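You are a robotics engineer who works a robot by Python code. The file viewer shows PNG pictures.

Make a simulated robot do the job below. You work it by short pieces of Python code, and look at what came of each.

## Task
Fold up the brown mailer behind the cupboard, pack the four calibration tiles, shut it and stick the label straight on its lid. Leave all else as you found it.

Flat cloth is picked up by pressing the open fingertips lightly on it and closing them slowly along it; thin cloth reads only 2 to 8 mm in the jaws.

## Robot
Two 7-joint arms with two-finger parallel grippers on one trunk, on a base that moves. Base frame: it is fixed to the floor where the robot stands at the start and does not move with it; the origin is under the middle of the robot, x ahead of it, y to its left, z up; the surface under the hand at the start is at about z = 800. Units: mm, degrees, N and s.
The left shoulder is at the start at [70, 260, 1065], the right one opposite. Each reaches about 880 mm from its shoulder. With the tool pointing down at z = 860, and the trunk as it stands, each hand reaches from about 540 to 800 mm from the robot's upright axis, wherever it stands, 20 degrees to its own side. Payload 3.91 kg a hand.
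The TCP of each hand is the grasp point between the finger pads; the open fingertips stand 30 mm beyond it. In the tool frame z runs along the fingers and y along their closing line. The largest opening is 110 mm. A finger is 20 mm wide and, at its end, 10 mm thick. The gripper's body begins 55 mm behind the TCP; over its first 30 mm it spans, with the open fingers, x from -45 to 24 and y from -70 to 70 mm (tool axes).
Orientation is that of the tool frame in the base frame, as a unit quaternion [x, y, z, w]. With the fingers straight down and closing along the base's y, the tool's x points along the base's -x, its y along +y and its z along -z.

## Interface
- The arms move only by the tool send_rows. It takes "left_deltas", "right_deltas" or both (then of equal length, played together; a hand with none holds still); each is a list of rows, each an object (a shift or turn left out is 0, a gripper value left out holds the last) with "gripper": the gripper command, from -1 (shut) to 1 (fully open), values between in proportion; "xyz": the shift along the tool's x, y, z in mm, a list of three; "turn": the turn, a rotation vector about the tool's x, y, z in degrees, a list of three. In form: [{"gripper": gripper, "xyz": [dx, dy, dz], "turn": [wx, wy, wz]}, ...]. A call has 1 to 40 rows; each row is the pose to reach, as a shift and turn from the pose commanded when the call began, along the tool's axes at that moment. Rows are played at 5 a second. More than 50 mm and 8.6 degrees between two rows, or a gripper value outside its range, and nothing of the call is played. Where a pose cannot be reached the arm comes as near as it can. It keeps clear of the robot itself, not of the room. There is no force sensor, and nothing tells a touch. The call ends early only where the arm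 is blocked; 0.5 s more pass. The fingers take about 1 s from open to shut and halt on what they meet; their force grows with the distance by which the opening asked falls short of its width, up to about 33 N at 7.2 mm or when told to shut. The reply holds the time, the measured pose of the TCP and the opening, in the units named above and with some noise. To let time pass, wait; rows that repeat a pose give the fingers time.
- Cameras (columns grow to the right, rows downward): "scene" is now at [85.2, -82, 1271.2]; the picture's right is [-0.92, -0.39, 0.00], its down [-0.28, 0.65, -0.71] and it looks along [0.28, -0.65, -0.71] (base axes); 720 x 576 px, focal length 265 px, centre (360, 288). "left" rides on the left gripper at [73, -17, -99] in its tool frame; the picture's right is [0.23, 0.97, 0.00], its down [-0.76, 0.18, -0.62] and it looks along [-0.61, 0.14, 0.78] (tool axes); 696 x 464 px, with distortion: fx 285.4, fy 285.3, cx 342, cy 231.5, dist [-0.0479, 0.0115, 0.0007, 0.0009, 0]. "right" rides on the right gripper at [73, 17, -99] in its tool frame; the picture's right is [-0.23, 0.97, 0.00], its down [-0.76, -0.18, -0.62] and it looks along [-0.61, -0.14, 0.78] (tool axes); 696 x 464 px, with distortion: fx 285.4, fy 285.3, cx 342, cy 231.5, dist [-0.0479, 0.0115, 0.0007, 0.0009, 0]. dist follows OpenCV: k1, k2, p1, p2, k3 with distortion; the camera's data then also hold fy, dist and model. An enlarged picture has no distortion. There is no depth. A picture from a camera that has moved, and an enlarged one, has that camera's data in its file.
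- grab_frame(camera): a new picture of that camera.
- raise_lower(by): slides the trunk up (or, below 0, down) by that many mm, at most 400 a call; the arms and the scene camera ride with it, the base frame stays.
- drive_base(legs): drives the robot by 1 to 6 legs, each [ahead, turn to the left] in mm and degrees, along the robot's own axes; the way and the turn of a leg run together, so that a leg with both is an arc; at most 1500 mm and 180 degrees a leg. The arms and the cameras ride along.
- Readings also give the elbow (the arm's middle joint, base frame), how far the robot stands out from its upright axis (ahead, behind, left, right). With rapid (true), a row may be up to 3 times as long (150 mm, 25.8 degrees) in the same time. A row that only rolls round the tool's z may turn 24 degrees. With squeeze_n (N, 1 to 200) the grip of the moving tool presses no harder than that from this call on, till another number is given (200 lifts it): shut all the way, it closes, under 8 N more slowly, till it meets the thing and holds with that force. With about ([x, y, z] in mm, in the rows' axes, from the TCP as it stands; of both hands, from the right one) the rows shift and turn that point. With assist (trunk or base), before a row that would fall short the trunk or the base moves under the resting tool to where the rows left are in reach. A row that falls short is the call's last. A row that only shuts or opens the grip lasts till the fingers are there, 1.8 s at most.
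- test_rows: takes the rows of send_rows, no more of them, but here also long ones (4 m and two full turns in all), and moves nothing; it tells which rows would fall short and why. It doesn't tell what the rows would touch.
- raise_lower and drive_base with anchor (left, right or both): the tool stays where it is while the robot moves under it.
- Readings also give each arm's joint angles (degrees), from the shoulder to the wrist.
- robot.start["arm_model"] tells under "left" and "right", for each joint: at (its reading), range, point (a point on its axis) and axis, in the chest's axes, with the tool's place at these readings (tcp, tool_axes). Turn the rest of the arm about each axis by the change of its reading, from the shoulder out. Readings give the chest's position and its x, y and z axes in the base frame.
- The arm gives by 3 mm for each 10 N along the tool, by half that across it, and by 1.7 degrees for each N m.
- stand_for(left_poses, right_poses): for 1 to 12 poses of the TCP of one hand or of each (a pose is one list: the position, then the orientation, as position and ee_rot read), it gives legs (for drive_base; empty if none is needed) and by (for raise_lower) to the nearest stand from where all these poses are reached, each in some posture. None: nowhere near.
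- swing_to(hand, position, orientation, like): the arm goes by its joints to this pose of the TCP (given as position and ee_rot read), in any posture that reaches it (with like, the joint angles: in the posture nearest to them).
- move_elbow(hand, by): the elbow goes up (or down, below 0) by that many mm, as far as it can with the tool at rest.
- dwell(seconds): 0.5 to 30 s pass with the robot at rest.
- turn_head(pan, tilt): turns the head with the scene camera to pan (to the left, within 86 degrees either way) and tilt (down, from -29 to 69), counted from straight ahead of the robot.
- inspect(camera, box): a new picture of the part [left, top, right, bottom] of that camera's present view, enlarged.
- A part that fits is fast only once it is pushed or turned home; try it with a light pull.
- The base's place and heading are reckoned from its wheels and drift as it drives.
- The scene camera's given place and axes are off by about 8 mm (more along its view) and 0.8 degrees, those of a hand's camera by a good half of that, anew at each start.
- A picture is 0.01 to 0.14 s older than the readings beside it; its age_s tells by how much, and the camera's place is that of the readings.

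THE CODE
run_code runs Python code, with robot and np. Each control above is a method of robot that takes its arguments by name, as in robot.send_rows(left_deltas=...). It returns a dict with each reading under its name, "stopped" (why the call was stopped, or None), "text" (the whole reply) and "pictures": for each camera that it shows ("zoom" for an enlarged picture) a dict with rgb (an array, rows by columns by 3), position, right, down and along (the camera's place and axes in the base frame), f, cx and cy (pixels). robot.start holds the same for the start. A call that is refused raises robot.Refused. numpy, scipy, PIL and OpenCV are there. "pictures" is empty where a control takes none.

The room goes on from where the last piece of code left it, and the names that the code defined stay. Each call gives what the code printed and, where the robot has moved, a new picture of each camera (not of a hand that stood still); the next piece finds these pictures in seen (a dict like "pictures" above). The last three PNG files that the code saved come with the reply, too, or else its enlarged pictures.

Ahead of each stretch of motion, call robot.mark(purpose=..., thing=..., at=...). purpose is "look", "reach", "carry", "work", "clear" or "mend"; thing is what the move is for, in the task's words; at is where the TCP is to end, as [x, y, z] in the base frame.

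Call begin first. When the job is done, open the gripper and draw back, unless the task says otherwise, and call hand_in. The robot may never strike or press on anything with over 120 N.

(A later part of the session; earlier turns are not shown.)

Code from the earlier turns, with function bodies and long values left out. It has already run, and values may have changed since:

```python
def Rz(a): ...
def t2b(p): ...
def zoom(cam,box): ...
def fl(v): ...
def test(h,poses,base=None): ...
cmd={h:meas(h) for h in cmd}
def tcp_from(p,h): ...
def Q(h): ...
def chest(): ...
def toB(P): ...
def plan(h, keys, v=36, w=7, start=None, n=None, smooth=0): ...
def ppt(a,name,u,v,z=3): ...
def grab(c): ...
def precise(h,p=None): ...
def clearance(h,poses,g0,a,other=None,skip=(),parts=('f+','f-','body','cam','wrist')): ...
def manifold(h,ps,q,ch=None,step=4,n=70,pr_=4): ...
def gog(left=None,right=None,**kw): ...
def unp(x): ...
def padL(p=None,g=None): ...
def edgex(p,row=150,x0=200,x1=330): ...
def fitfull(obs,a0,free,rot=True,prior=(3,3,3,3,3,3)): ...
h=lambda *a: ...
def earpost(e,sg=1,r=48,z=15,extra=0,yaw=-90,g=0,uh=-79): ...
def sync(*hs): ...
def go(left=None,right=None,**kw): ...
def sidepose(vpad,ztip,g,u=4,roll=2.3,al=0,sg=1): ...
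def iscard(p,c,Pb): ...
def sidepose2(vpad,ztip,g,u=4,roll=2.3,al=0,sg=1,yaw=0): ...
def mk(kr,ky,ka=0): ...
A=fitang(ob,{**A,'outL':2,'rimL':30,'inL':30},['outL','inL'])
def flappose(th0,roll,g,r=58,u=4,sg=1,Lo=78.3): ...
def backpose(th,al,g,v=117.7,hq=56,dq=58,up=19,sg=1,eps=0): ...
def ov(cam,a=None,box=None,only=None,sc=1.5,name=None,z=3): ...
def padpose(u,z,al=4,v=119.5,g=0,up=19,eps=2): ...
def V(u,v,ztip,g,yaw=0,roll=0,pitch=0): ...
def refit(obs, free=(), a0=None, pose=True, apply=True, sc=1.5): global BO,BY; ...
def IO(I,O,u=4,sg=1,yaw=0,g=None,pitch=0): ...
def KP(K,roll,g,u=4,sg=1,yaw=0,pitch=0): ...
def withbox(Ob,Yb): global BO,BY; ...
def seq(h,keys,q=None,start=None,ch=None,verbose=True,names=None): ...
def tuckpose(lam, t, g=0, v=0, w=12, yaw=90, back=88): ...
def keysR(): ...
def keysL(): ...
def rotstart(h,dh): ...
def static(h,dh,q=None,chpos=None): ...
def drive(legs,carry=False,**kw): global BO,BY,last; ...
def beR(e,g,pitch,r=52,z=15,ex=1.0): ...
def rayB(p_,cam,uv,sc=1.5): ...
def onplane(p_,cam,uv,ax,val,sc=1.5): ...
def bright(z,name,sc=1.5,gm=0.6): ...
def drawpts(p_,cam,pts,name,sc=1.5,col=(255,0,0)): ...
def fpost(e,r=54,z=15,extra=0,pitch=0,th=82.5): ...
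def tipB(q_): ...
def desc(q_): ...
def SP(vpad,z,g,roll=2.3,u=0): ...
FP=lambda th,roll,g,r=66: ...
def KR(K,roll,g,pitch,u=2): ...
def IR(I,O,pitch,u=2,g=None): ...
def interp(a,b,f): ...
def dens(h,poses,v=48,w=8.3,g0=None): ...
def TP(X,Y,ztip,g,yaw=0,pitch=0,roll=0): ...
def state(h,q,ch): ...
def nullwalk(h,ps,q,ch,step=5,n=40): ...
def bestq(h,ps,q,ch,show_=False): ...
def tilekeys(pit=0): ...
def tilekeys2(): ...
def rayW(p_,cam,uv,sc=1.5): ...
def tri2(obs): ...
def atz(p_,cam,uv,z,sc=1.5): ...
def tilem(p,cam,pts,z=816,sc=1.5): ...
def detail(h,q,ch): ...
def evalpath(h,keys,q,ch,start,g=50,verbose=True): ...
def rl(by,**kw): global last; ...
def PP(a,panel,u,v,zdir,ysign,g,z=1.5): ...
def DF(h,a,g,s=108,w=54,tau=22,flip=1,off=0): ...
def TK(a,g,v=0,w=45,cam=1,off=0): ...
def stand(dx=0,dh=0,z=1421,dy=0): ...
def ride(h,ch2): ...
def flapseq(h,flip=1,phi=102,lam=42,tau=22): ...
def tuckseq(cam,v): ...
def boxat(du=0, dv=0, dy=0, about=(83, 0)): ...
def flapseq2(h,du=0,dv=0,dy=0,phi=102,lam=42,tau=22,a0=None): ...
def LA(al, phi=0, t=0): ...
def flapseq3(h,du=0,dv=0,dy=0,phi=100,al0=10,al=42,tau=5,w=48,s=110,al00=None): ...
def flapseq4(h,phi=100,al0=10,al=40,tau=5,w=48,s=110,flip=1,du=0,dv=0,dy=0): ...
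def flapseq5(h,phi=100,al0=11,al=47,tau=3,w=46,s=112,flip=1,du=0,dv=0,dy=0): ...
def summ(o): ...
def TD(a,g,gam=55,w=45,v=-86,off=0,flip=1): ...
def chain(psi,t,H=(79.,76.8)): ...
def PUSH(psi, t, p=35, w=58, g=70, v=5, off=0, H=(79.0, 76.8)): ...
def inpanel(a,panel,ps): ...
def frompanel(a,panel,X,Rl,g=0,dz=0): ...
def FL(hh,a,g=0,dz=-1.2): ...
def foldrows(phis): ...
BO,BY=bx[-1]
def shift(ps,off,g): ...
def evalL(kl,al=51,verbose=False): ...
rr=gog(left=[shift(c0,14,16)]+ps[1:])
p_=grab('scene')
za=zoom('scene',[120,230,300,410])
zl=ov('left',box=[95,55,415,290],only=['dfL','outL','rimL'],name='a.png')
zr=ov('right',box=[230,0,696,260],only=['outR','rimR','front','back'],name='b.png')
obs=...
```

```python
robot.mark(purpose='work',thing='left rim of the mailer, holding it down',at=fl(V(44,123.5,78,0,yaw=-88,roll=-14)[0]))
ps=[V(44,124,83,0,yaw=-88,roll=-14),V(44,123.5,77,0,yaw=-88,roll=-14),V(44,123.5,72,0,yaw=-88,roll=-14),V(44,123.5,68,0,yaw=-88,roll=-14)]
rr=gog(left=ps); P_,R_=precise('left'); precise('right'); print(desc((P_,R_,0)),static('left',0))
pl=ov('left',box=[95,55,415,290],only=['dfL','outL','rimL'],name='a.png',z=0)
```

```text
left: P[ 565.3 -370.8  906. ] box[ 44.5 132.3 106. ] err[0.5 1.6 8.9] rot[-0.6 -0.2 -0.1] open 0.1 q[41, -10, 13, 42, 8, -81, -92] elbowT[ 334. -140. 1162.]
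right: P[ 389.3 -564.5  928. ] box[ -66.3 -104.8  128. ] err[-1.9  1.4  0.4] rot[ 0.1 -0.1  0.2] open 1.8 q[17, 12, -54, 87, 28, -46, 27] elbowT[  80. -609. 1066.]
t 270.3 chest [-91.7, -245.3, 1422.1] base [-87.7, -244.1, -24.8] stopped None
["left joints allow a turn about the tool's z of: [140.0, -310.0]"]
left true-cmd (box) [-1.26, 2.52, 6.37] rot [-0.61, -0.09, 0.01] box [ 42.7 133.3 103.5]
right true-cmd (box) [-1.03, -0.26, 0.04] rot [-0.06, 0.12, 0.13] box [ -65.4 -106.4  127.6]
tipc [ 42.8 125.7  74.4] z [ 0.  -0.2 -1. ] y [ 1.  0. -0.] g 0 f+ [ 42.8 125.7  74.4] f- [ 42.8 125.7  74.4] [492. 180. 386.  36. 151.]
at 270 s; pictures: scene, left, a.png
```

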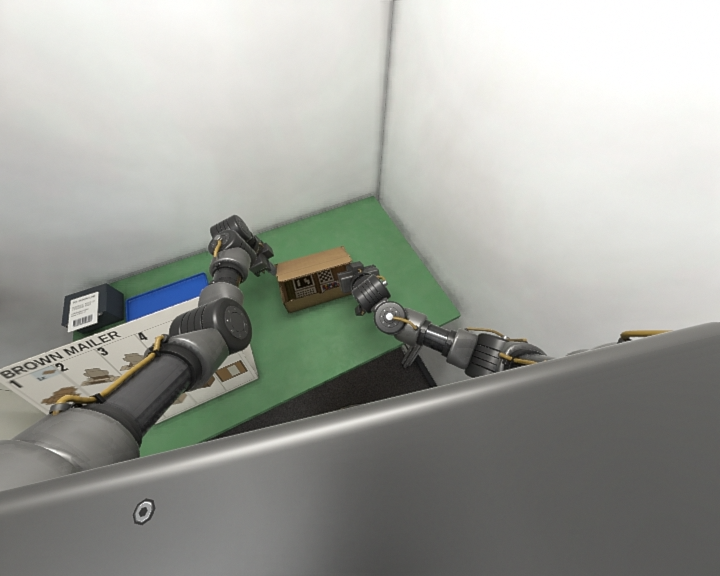

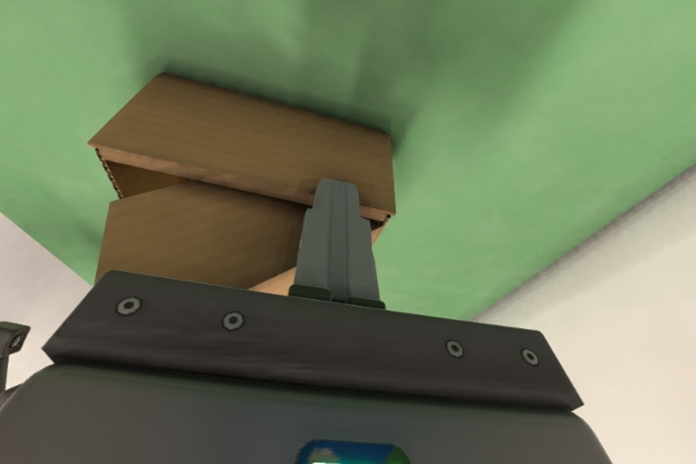

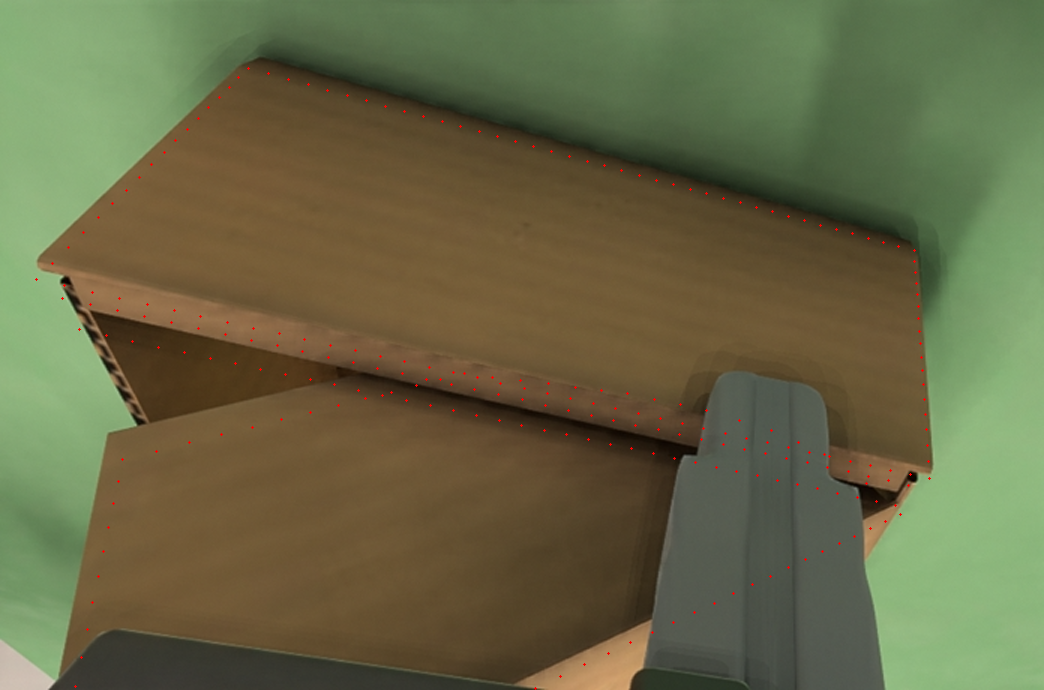

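```python
BO=BO+Rz(BY)@np.array([0,1.5,0])
cR=(cmd['right'][0],cmd['right'][1],0)
kr=[shift(cR,0,16),shift(cR,14,16),shift(cR,32,16),V(-104,-104,158,30,pitch=-50),V(-122,-80,205,50,pitch=-40),V(-112,-40,248,64,pitch=-30),V(-84,-8,250,70,pitch=-25)]
o=seq('right',kr)
ps=kr[:3]+plan('right',kr[3:],v=32,w=7.5,start=kr[2],smooth=1)
for al in (51,45,38): clearance('right',ps[2:],16,LA(al,90),other=(cmd['left'],0))
print(len(ps),test('right',ps))
for ps_,t_ in((45,0),(40,0),(30,15),(28,60),(27,106)): print(desc(PUSH(ps_,t_,p=25+t_/8)))
```

```text
r 0 [17, 12, -54, 87, 28, -46, 27] e 0.0 wall 74 back 412 cup 790 board 286 table 95 trunk 67
r 1 [16, 13, -55, 90, 30, -48, 25] e 0.0 wall 70 back 417 cup 788 board 285 table 99 trunk 68
r 2 [15, 14, -56, 95, 34, -50, 23] e 0.0 wall 65 back 430 cup 787 board 285 table 108 trunk 71
r 3 [15, 16, -60, 105, 45, -61, 11] e 0.0 wall 54 back 454 cup 779 board 284 table 133 trunk 76
r 4 [38, 17, -88, 111, 76, -89, 7] e 0.1 wall 26 back 471 cup 755 board 270 table 189 trunk 71
r 5 [47, 10, -85, 108, 73, -109, 8] e 0.0 wall 39 back 440 cup 718 board 238 table 258 trunk 70
r 6 [45, 1, -75, 95, 73, -112, -3] e 0.0 wall 87 back 400 cup 690 board 205 table 274 trunk 48
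right {'f+': (18, 'dfR', 0), 'hand': (116, 'f+', 7), 'f-': (16, 'dfR', 0), 'body': (30, 'tuck', 0), 'table': (119, 'cam', 0), 'cam': (124, 'tuck', 0), 'wrist': (72, 'tuck', 0)}
right {'f+': (18, 'dfR', 0), 'hand': (116, 'f+', 7), 'f-': (16, 'dfR', 0), 'body': (47, 'tuck', 0), 'table': (119, 'cam', 0), 'cam': (141, 'front', 0), 'wrist': (86, 'tuck', 0)}
right {'f+': (17, 'dfR', 0), 'hand': (116, 'f+', 7), 'f-': (15, 'dfR', 0), 'body': (71, 'tuck', 0), 'table': (119, 'cam', 0), 'cam': (141, 'front', 0), 'wrist': (108, 'tuck', 0)}
10 every row is in reach
tipc [-58.    5.  229.2] z [ 0.4 -0.  -0.9] y [-0.  1.  0.] g 70 f+ [-58.   40.  229.2] f- [-58.  -30.  229.2]
tipc [-70.3   5.  215.9] z [ 0.4 -0.  -0.9] y [-0.  1.  0.] g 70 f+ [-70.3  40.  215.9] f- [-70.3 -30.  215.9]
tipc [-97.6   5.  172.8] z [ 0.5 -0.  -0.9] y [-0.  1.  0.] g 70 f+ [-97.6  40.  172.8] f- [-97.6 -30.  172.8]
tipc [-95.    5.  123.1] z [ 0.5  0.  -0.8] y [-0.  1.  0.] g 70 f+ [-95.   40.  123.1] f- [-95.  -30.  123.1]
tipc [-71.2   5.  101.7] z [ 0.6 -0.  -0.8] y [-0.  1.  0.] g 70 f+ [-71.2  40.  101.7] f- [-71.2 -30.  101.7]
at 270 s; pictures: scene
```

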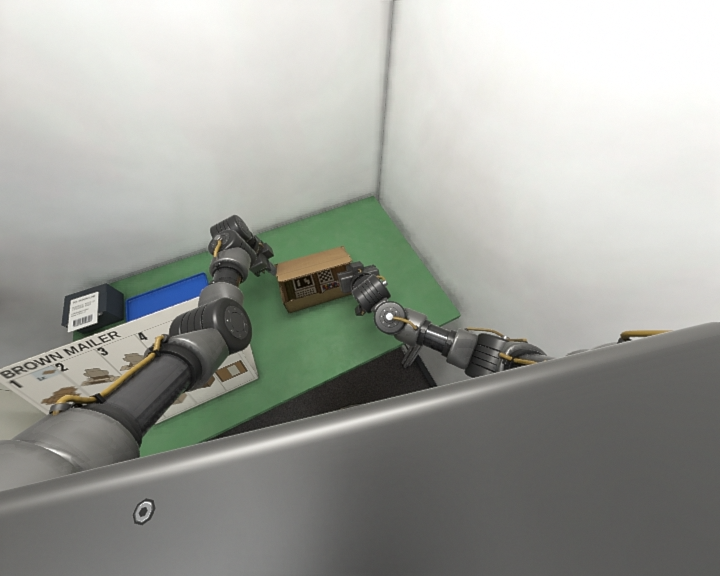

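```python
robot.mark(purpose='clear',thing='right dust flap',at=fl(kr[2][0]))
rr=gog(right=kr[:1],quiet=True,squeeze_n=200)
rr=gog(right=[kr[1],kr[2],V(-86,-105,142,24,pitch=-52)]); precise('right'); precise('left')
pl=ov('left',only=['dfL','lid','tuck','outL','rimL','front'],z=0); pr=ov('right',only=['dfR','lid','tuck','outR','rimR','front'])
z_=ov('scene',box=[235,205,405,355],z=0)
```

```text
left: P[ 565.4 -370.9  906. ] box[ 44.6 130.7 106. ] err[0.6 1.5 8.9] rot[-0.5 -0.3 -0.2] open 0.1 q[41, -10, 12, 42, 8, -81, -92] elbowT[ 334. -140. 1162.]
right: P[ 348.  -550.7  961.5] box[-109.8 -105.3  161.5] err[-0.2 -0.3  1. ] rot[ 0.4 -0.1  0.1] open 23.8 q[14, 15, -57, 100, 38, -55, 17] elbowT[  56. -628. 1065.]
t 272.9 chest [-91.8, -245.4, 1422.0] base [-87.6, -244.1, -24.8] stopped None
["right joints allow a turn about the tool's z of: [100.0, -350.0]"]
right true-cmd (box) [0.81, -0.66, 0.58] rot [0.4, -0.04, 0.25] box [-108.8 -105.7  161.1]
left true-cmd (box) [-1.08, 2.51, 6.32] rot [-0.56, -0.18, -0.02] box [ 42.9 131.8 103.4]
at 273 s; pictures: scene, right, ov_left.png, ov_right.png, ov_scene.png
```

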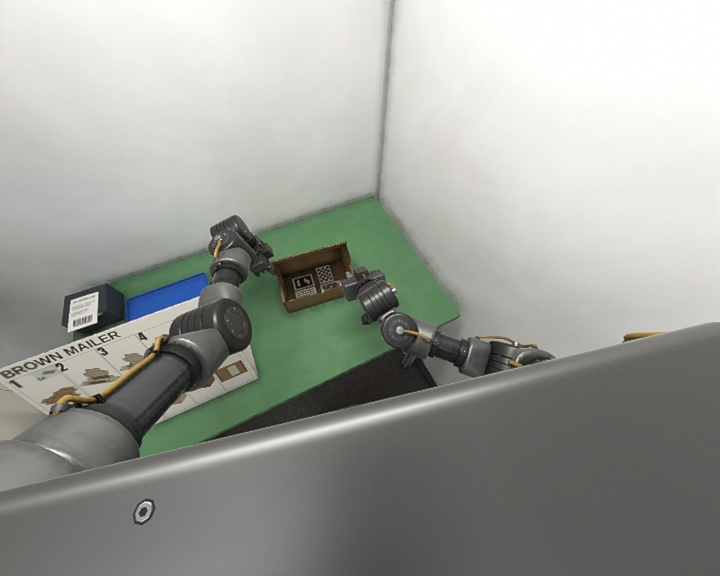

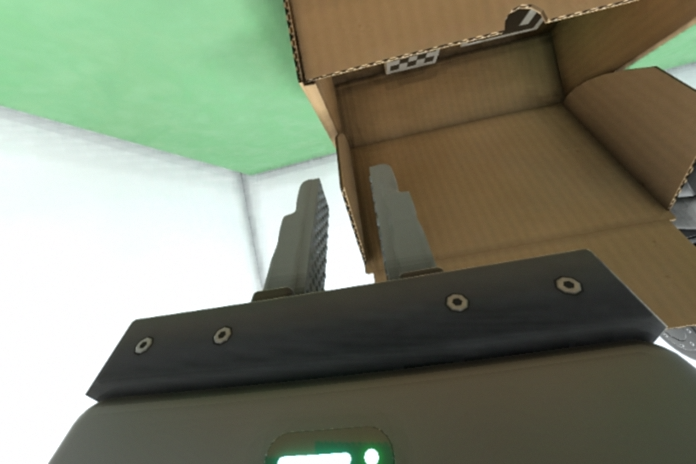

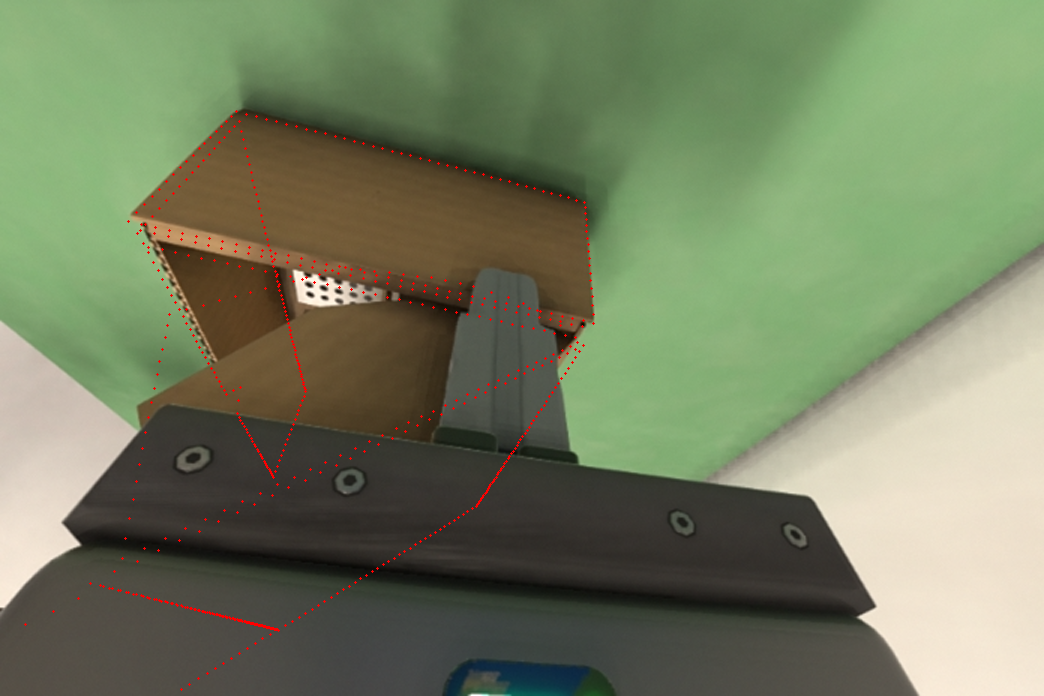

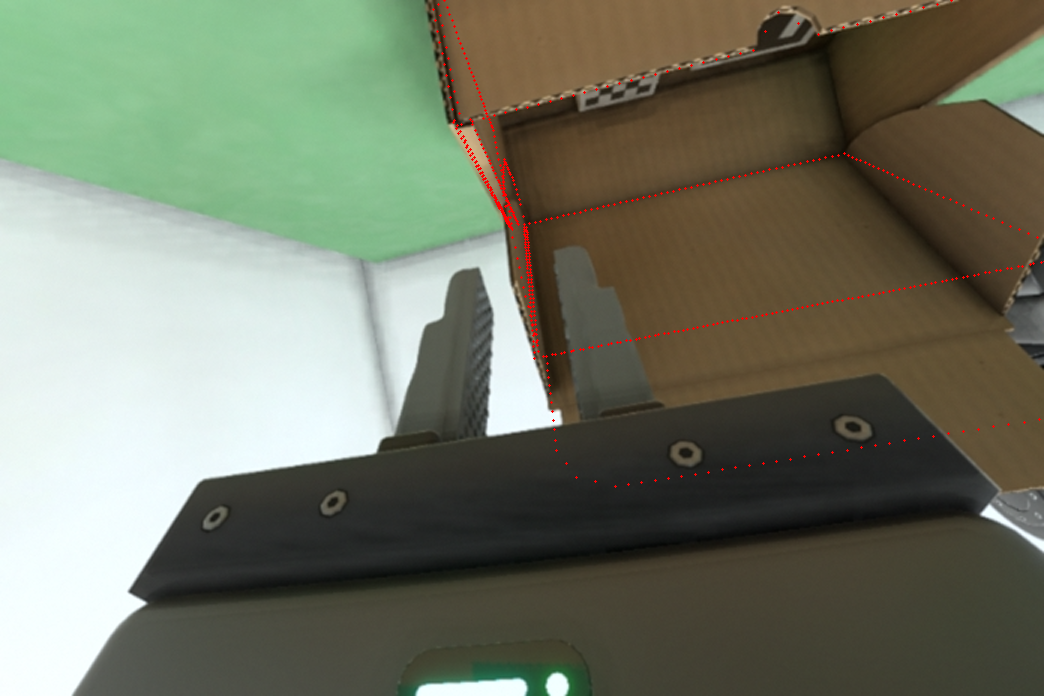

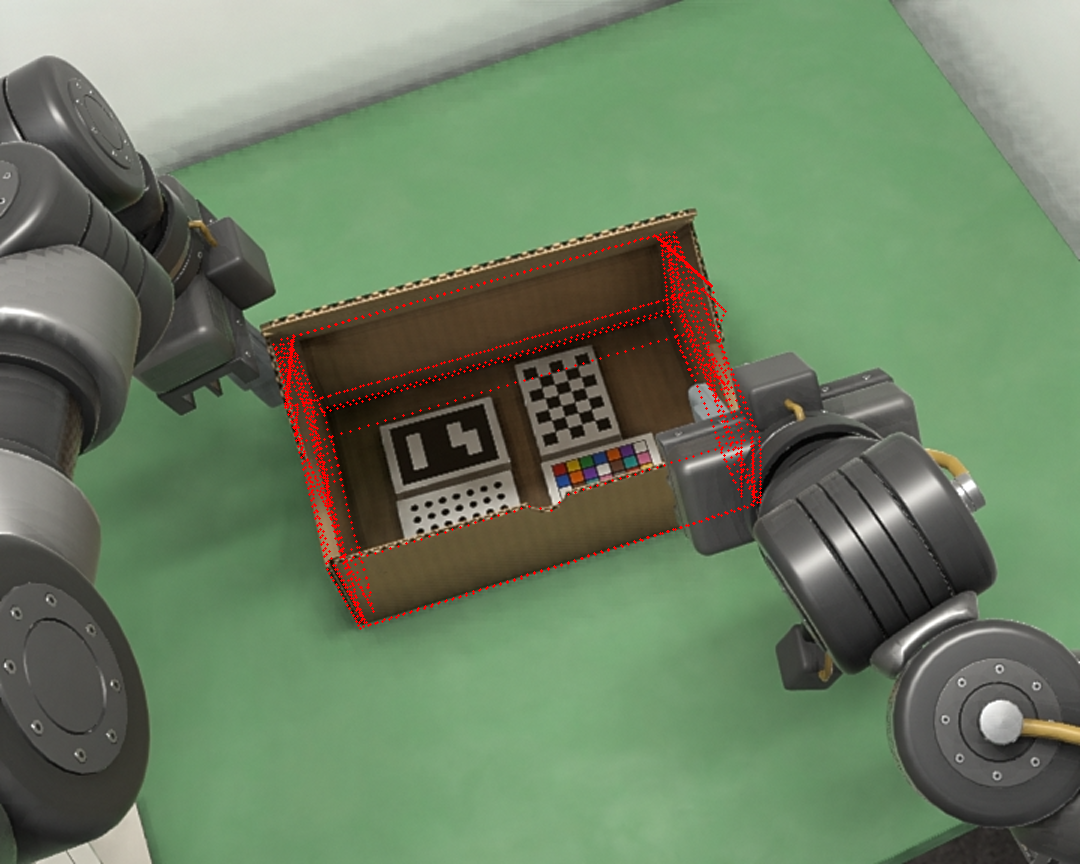

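```python
obs=[('right',pr,'lid',302,110.5,3,(1013,330)),('right',pr,'lid',302,-110.5,3,(551,408)),('right',pr,'dfL',217,176,3,(983,101)),('left',pl,'dfL',217,176,0,(305,313)),('left',pl,'dfL',272,176,0,(137,408)),('scene',z_,'lid',302,-110.5,1.5,(694,213)),('scene',z_,'lid',302,110.5,1.5,(262,327))]
refit(obs,free=('lid','back','dfL'),pose=False)
z1=zoom('right',[540,40,696,160]); bright(z1,'a.png',1.4,0.6); z2=zoom('right',[290,70,410,210]); bright(z2,'b.png',1.4,0.6)
z3=zoom('left',[180,150,420,290]); bright(z3,'c.png',1.4,0.6)
```

```text
shift u,v,yaw [-0. -0. -0.] {'lid': 35.7, 'back': 89.6, 'dfL': 85.5} res [2.0, -1.3, -0.7, 1.3, 0.5, -0.4, 5.3, -0.8, -1.6, 3.7, -1.6, -1.1, -1.0, 1.6]
at 273 s; pictures: a.png, b.png, c.png
```

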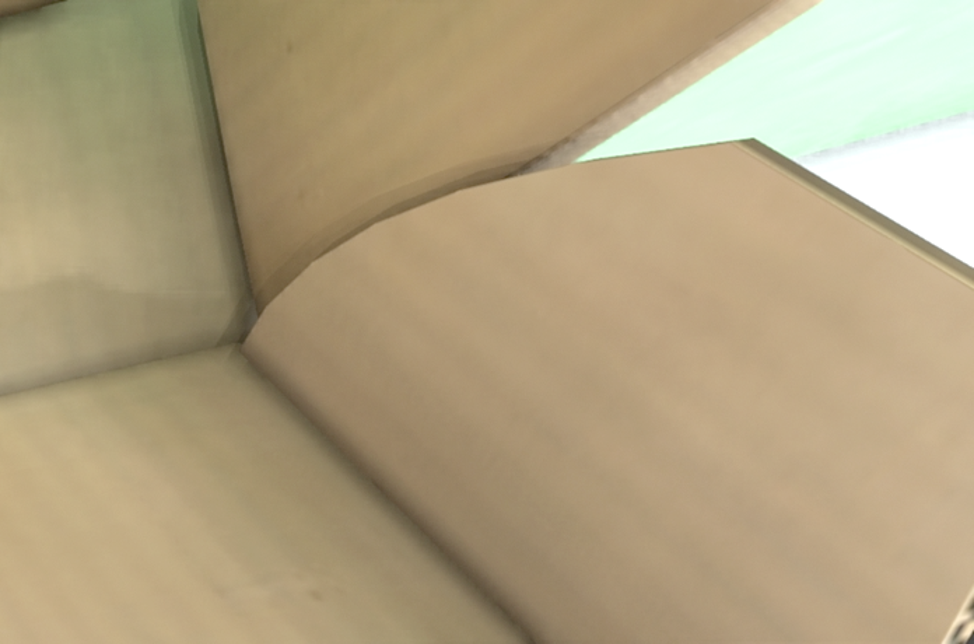

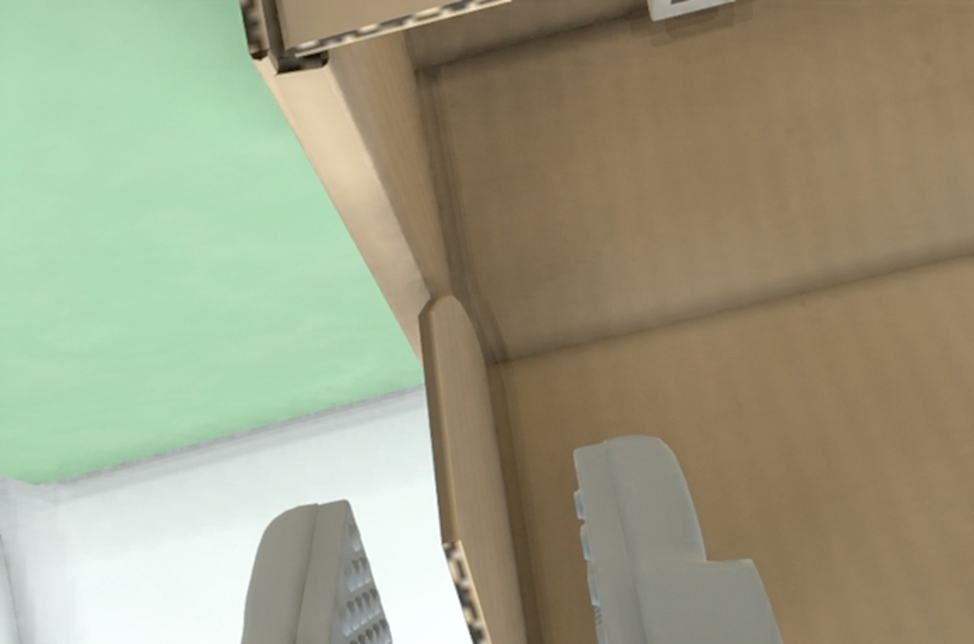

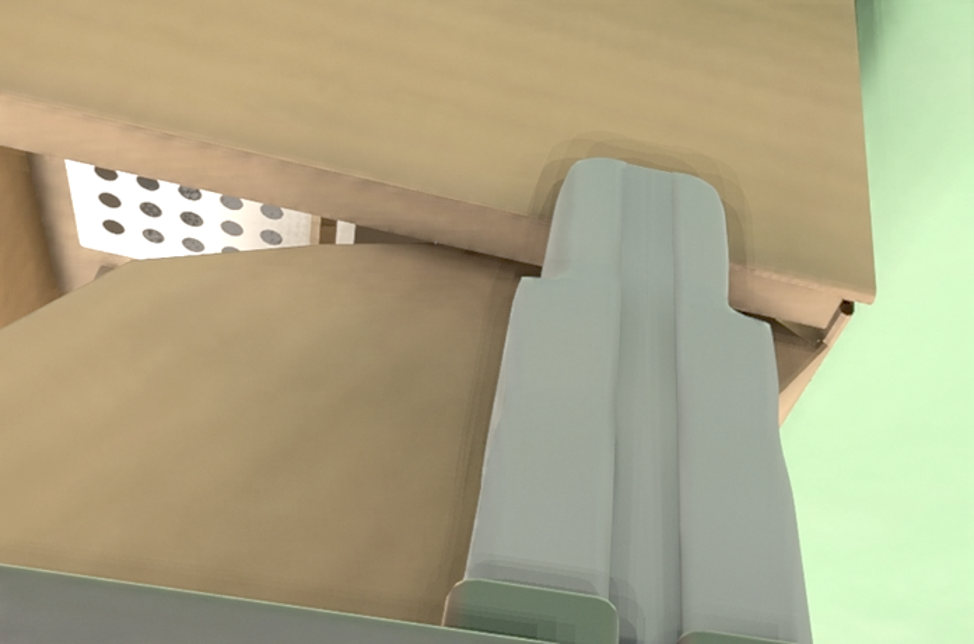

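```python
A['dfR']=86; Hh=(ppt(A,'lid',152,0,1.5)[0],ppt(A,'lid',152,0,1.5)[2]); print(Hh)
def AA(psi,t): return {**A,'back':89.6,'lid':90.4-psi,'tuck':t,'dfL':88,'dfR':88}
def PU(psi,t,p=45,w=58,off=0,g=70,v=5): return PUSH(psi,t,p=p,w=w,g=g,v=v,off=off,H=Hh)
def HOOK(psi,p,over=18,off=0,g=70,v=5):
    C,d,n=chain(psi,0,Hh); E=C+d*69.3+n*1.5; zt=np.array([np.sin(np.radians(p)),-np.cos(np.radians(p))]); x=np.array([-np.cos(np.radians(p)),-np.sin(np.radians(p))])
    tip=E+zt*over-x*(10+off); return V(tip[0],v,tip[1],g,pitch=-p)
ka=[V(-98,-85,190,40,pitch=-54),V(-88,-45,250,60,pitch=-54),HOOK(54.7,52,over=-14,off=12,v=-10),HOOK(54.7,50,over=16,off=7)]
kp=[HOOK(50,48,over=14),PU(42,3,p=45),PU(36,10),PU(30,16),PU(24,26),PU(22,40),PU(23,55),PU(26,75),PU(28,92),PU(27,106),PU(20,104)]
o=seq('right',ka+kp)
for k in ka+kp: print(tipB(k).round(1))
ps=plan('right',ka,v=32,w=7.5,smooth=1); clearance('right',ps,24,A,other=(cmd['left'],0)); print(len(ps),test('right',ps+kp))
```

```text
(np.float64(77.04824133581731), np.float64(76.99800945347965))
r 0 [17, 13, -64, 107, 57, -60, 1] e 0.1 wall 64 back 462 cup 760 board 270 table 152 trunk 68
r 1 [18, -1, -60, 109, 80, -62, -32] e 0.0 wall 100 back 454 cup 686 board 238 table 204 trunk 30
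r 2 [25, -11, -55, 100, 84, -66, -40] e 0.0 wall 184 back 406 cup 647 board 208 table 224 trunk 6
r 3 [24, -12, -52, 93, 69, -65, -27] e 0.0 wall 193 back 381 cup 648 board 187 table 229 trunk 4
r 4 [23, -12, -54, 94, 74, -66, -29] e 0.0 wall 194 back 390 cup 643 board 183 table 229 trunk 5
r 5 [21, -11, -56, 95, 79, -67, -33] e 0.0 wall 194 back 409 cup 638 board 182 table 228 trunk 6
r 6 [17, -9, -57, 96, 74, -64, -28] e 0.0 wall 193 back 429 cup 639 board 181 table 206 trunk -2
r 7 [13, -8, -57, 96, 68, -61, -22] e 0.0 wall 191 back 444 cup 644 board 180 table 182 trunk -15
r 8 [10, -6, -56, 93, 60, -57, -14] e 0.0 wall 190 back 455 cup 651 board 177 table 152 trunk -22
r 9 [9, -6, -54, 90, 54, -54, -9] e 0.0 wall 190 back 459 cup 658 board 174 table 131 trunk -23
r 10 [9, -6, -53, 88, 50, -53, -6] e 0.0 wall 190 back 452 cup 663 board 173 table 120 trunk -23
r 11 [10, -7, -51, 85, 46, -52, -3] e 0.0 wall 190 back 439 cup 667 board 171 table 115 trunk -23
r 12 [11, -7, -50, 83, 44, -52, -2] e 0.1 wall 190 back 429 cup 670 board 171 table 114 trunk -21
r 13 [12, -8, -48, 81, 42, -51, -1] e 0.0 wall 191 back 421 cup 673 board 171 table 108 trunk -19
r 14 [11, -8, -48, 78, 40, -48, 2] e 0.0 wall 191 back 423 cup 675 board 171 table 91 trunk -23
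[-98. -85. 190.]
[-88. -45. 250.]
[-45.9 -10.  282.8]
[-25.3   5.  259.6]
[-45.7   5.  244. ]
[-71.5   5.  222.1]
[-88.7   5.  199. ]
[-101.7    5.   174.6]
[-110.9    5.   144.6]
[-110.6    5.   123.8]
[-103.9    5.   113.2]
[-90.9   5.  108. ]
[-80.5   5.  106.9]
[-72.4   5.  101. ]
[-76.4   5.   83.6]
right {'f+': (8, 'tuck', 6), 'hand': (83, 'f+', 7), 'f-': (8, 'tuck', 6), 'body': (69, 'tuck', 7), 'table': (161, 'cam', 0), 'cam': (118, 'tuck', 7), 'wrist': (113, 'tuck', 7)}
8 every row is in reach
at 273 s; pictures: scene
```

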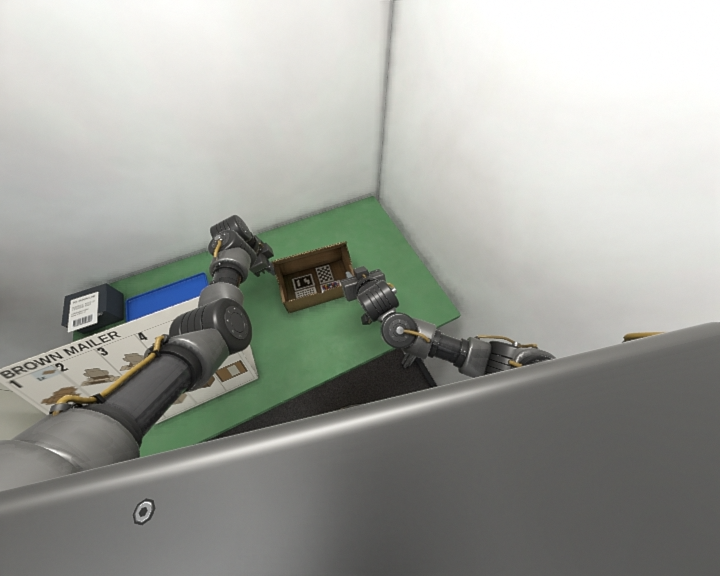

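```python
def spin(ps,deg):
    t=ps[0]+ps[1][:,2]*30; Rw=Rz(deg)@ps[1]; return (t-Rw[:,2]*30,Rw,ps[2])
for p,sp,v in ((45,0,-10),(45,15,0),(40,10,0),(40,0,-10)):
    ka=[spin(V(-98,-90,190,20,pitch=-50),sp/2),spin(V(-88,-55,250,20,pitch=-p-3),sp),spin(HOOK(54.7,p,over=-12,off=12,v=v-10),sp),spin(HOOK(54.7,p,over=14,off=7,v=v),sp)]
    kp=[spin(k,sp) for k in [PU(42,3,p=p,v=v),PU(30,16,p=p,v=v),PU(22,40,p=p,v=v),PU(26,75,p=p,v=v),PU(27,106,p=p,v=v),PU(20,104,p=p,v=v)]]
    print('p',p,'spin',sp,'v',v); o=seq('right',ka+kp)
```

```text
p 45 spin 0 v -10
r 0 [19, 13, -64, 108, 56, -67, 2] e 0.1 wall 62 back 460 cup 766 board 274 table 158 trunk 69
r 1 [14, -12, -44, 109, 83, -63, -55] e 0.1 wall 82 back 447 cup 678 board 248 table 217 trunk -19
r 2 [22, -21, -39, 98, 83, -64, -58] e 3.3 wall 210 back 393 cup 649 board 220 table 242 trunk -23
r 3 [21, -21, -37, 93, 74, -63, -48] e 0.0 wall 211 back 377 cup 644 board 203 table 243 trunk -15
r 4 [13, -19, -41, 98, 72, -59, -45] e 0.0 wall 210 back 399 cup 644 board 196 table 229 trunk -30
r 5 [5, -15, -42, 98, 61, -55, -34] e 0.0 wall 207 back 437 cup 648 board 195 table 182 trunk -75
r 6 [1, -13, -39, 93, 48, -49, -22] e 0.0 wall 204 back 456 cup 659 board 189 table 131 trunk -75
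r 7 [4, -13, -37, 87, 42, -47, -17] e 0.0 wall 203 back 441 cup 668 board 186 table 115 trunk -70
r 8 [6, -14, -35, 83, 39, -46, -14] e 0.0 wall 203 back 423 cup 674 board 186 table 108 trunk -69
r 9 [5, -14, -34, 81, 36, -43, -12] e 0.0 wall 203 back 425 cup 677 board 186 table 91 trunk -67
p 45 spin 15 v 0
r 0 [15, 18, -54, 111, 27, -65, 17] e 0.1 wall 42 back 463 cup 777 board 284 table 158 trunk 80
r 1 [13, 7, -36, 116, -1, -76, 18] e 0.0 wall 57 back 444 cup 754 board 271 table 217 trunk 57
r 2 [23, -1, -37, 107, -1, -82, 18] e 0.0 wall 124 back 389 cup 713 board 230 table 223 trunk 32
r 3 [24, -1, -39, 101, 0, -78, 19] e 0.0 wall 142 back 373 cup 705 board 213 table 223 trunk 32
r 4 [21, 6, -50, 105, 8, -75, 24] e 0.1 wall 104 back 395 cup 700 board 208 table 224 trunk 40
r 5 [21, 11, -60, 104, 16, -69, 26] e 0.0 wall 77 back 433 cup 697 board 207 table 182 trunk 57
r 6 [19, 12, -63, 97, 18, -61, 27] e 0.0 wall 76 back 452 cup 696 board 201 table 131 trunk 63
r 7 [19, 10, -60, 92, 14, -57, 29] e 0.0 wall 82 back 437 cup 697 board 197 table 115 trunk 59
r 8 [20, 8, -58, 87, 11, -55, 30] e 0.0 wall 91 back 419 cup 699 board 197 table 108 trunk 55
r 9 [20, 8, -59, 85, 12, -52, 30] e 0.0 wall 95 back 421 cup 699 board 196 table 91 trunk 55
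p 40 spin 10 v 0
r 0 [16, 17, -58, 110, 37, -66, 12] e 0.0 wall 48 back 462 cup 773 board 282 table 158 trunk 78
r 1 [21, 9, -50, 114, 28, -84, 8] e 0.0 wall 61 back 441 cup 746 board 262 table 223 trunk 57
r 2 [29, -1, -48, 103, 27, -89, 6] e 0.0 wall 112 back 383 cup 706 board 224 table 226 trunk 32
r 3 [27, -4, -46, 98, 26, -84, 5] e 0.0 wall 147 back 370 cup 697 board 207 table 227 trunk 26
r 4 [24, 2, -55, 102, 30, -82, 10] e 0.0 wall 126 back 392 cup 692 board 199 table 224 trunk 32
r 5 [20, 5, -60, 102, 32, -76, 12] e 0.0 wall 114 back 429 cup 689 board 197 table 194 trunk 43
r 6 [15, 5, -57, 96, 28, -67, 13] e 0.0 wall 120 back 448 cup 688 board 192 table 143 trunk 47
r 7 [15, 2, -53, 90, 23, -63, 14] e 0.0 wall 132 back 434 cup 689 board 189 table 128 trunk 42
r 8 [16, 1, -49, 86, 19, -61, 15] e 0.0 wall 142 back 416 cup 691 board 189 table 121 trunk 37
r 9 [15, 0, -50, 84, 19, -58, 16] e 0.0 wall 147 back 418 cup 692 board 188 table 104 trunk 37
p 40 spin 0 v -10
r 0 [19, 13, -64, 108, 56, -67, 2] e 0.1 wall 62 back 460 cup 766 board 274 table 158 trunk 69
r 1 [49, 12, -95, 108, 82, -95, 7] e 0.1 wall 42 back 440 cup 733 board 248 table 223 trunk 58
r 2 [46, 2, -77, 96, 80, -97, -9] e 0.0 wall 74 back 383 cup 695 board 222 table 276 trunk 51
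r 3 [36, -5, -62, 90, 75, -86, -19] e 0.0 wall 135 back 369 cup 672 board 205 table 246 trunk 25
r 4 [34, -1, -73, 95, 83, -86, -16] e 0.0 wall 140 back 391 cup 671 board 196 table 237 trunk 28
r 5 [23, -1, -67, 96, 73, -75, -13] e 0.0 wall 149 back 428 cup 670 board 194 table 194 trunk 28
r 6 [14, -2, -58, 92, 54, -65, -4] e 0.0 wall 163 back 448 cup 678 board 189 table 143 trunk 15
r 7 [13, -4, -53, 87, 45, -62, 1] e 0.0 wall 174 back 434 cup 687 board 187 table 128 trunk 7
r 8 [14, -5, -49, 83, 40, -59, 3] e 0.0 wall 182 back 415 cup 690 board 187 table 121 trunk 5
r 9 [13, -5, -48, 81, 37, -56, 5] e 0.0 wall 185 back 417 cup 690 board 186 table 104 trunk 0
at 273 s; pictures: none, as the robot has not moved
```

```python
SP_=10; P0=42
def PS(psi,t,p=P0,w=58,off=0,v=5): return spin(PU(psi,t,p=p,w=w,off=off,g=0,v=v),SP_)
ka=[spin(V(-98,-90,190,10,pitch=-50),5),spin(V(-88,-55,252,0,pitch=-46),SP_),spin(HOOK(54.7,43,over=-12,off=13,v=-8,g=0),SP_),spin(HOOK(54.7,P0,over=13,off=7,v=3,g=0),SP_)]
psa=plan('right',ka,v=32,w=7.5,smooth=1); clearance('right',psa,24,A,other=(cmd['left'],0))
kp=[spin(HOOK(51,P0,over=12,g=0),SP_),PS(46,1),PS(42,4),PS(38,7),PS(34,11),PS(30,15)]
for k in psa[-3:]+kp: print(tipB(k).round(1))
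robot.mark(purpose='reach',thing='tuck flap of the lid',at=fl(psa[-1][0]))
rr=gog(right=psa); precise('right'); print(static('right',0))
z_=ov('scene',box=[235,195,405,345],z=0); pr=ov('right',only=['lid','tuck','front'])
```

```text
right {'f+': (7, 'tuck', 7), 'hand': (117, 'f+', 7), 'f-': (9, 'tuck', 7), 'body': (64, 'tuck', 7), 'table': (167, 'cam', 0), 'cam': (124, 'tuck', 7), 'wrist': (115, 'tuck', 7)}
[-58.3 -26.  270.1]
[-41.3  -9.8 272.8]
[-27.1   3.  258.6]
[-44.3   5.  246.1]
[-59.7   5.  233.7]
[-71.8   5.  220.9]
[-82.7   5.  207.2]
[-92.7   5.  191.6]
[-101.1    5.   175.1]
left: P[ 565.5 -370.9  906. ] box[ 44.7 130.8 106. ] err[0.7 1.5 8.9] rot[-0.7 -0.3 -0.2] open 0.1 q[41, -10, 13, 42, 8, -81, -92] elbowT[ 337. -143. 1163.]
right: P[ 439.4 -467.6 1081.5] box[-47.1   1.1 281.5] err[-0.2  1.6  0.6] rot[ 0.  -0.1 -0.2] open 0.0 q[27, -2, -48, 99, 26, -82, 7] elbowT[ 166. -535. 1098.]
t 275.0 chest [-91.6, -245.1, 1422.3] base [-87.7, -244.1, -24.8] stopped None
["right joints allow a turn about the tool's z of: [60.0, -350.0]"]
right true-cmd (box) [-0.03, 0.74, 1.9] rot [-0.0, -0.08, -0.18] box [-46.9   0.3 282.8]
[150. 374. 693. 204. 228.]
at 275 s; pictures: scene, right, ov_scene.png, ov_right.png
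```

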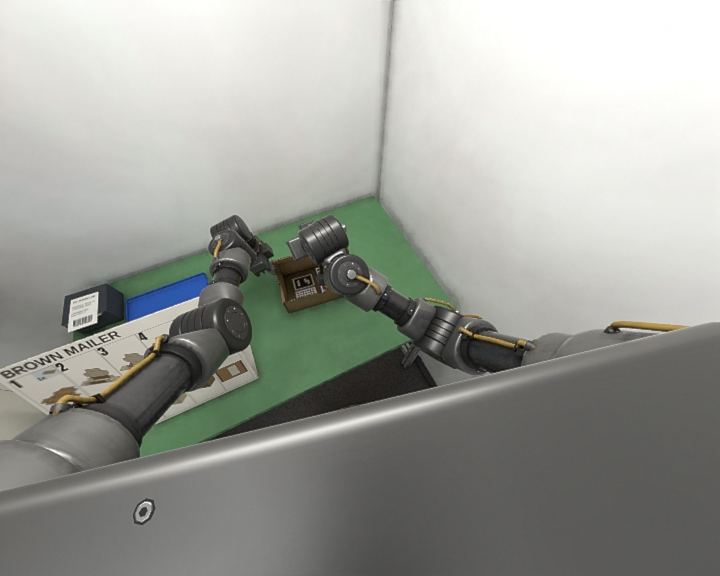

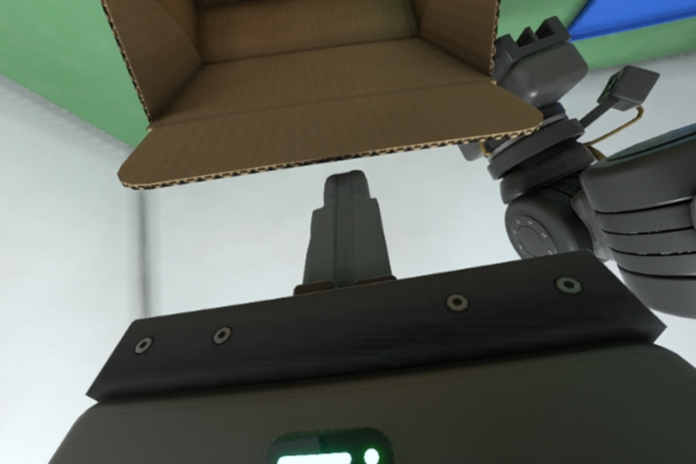

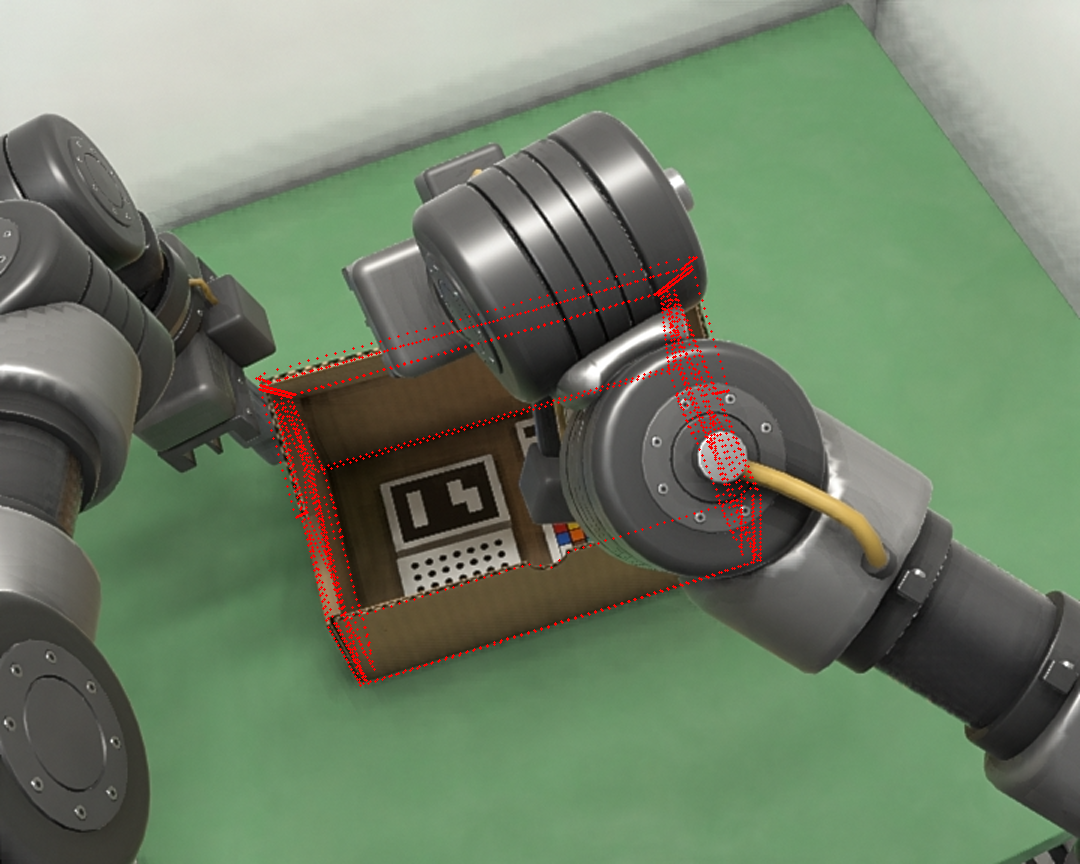

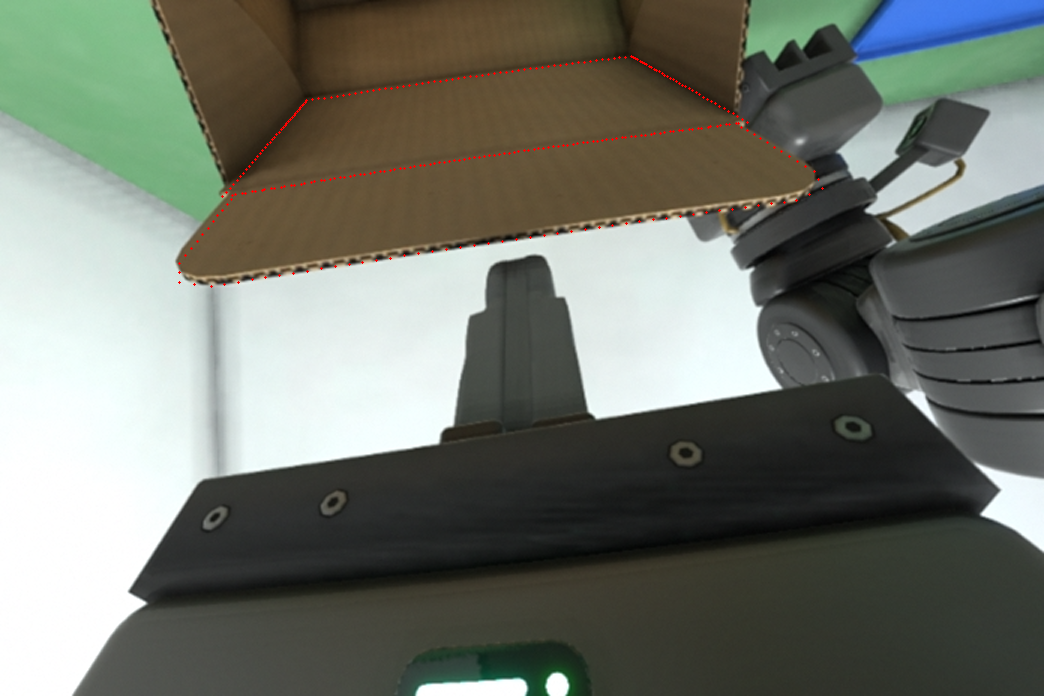

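```python
robot.mark(purpose='work',thing='tuck flap of the lid, folding it in',at=fl(PS(27,106)[0]))
rr=gog(right=kp); P_,R_=precise('right'); precise('left'); print(tipB((P_,R_)),static('right',0))
A.update(AA(30,15))
z_=ov('scene',box=[235,205,405,355],z=0); pr=ov('right',only=['lid','tuck','front']); pl=ov('left',only=['lid','tuck','dfL','front'],z=0)
```

```text
left: P[ 565.5 -370.9  906. ] box[ 44.7 130.8 106. ] err[0.7 1.5 8.9] rot[-0.5 -0.4 -0.1] open 0.1 q[41, -10, 13, 42, 8, -81, -92] elbowT[ 335. -141. 1159.]
right: P[ 368.3 -444.2  999.2] box[-122.     2.4  199.2] err[-1.1  0.9  1.8] rot[ 0.1 -0.4 -0.3] open 0.0 q[22, 7, -64, 102, 34, -74, 15] elbowT[ 112. -579. 1076.]
t 276.6 chest [-91.9, -245.3, 1422.3] base [-87.6, -244.1, -24.8] stopped None
["right joints allow a turn about the tool's z of: [60.0, -360.0]"]
right true-cmd (box) [-0.96, 0.15, 1.53] rot [0.1, -0.23, -0.14] box [-121.8    1.7  199. ]
left true-cmd (box) [-0.98, 2.51, 6.34] rot [-0.56, -0.23, -0.0] box [ 43.  131.8 103.4]
[-101.9    5.1  176.8] [106. 448. 684. 193. 191.]
at 277 s; pictures: scene, right, ov_scene.png, ov_right.png, ov_left.png
```

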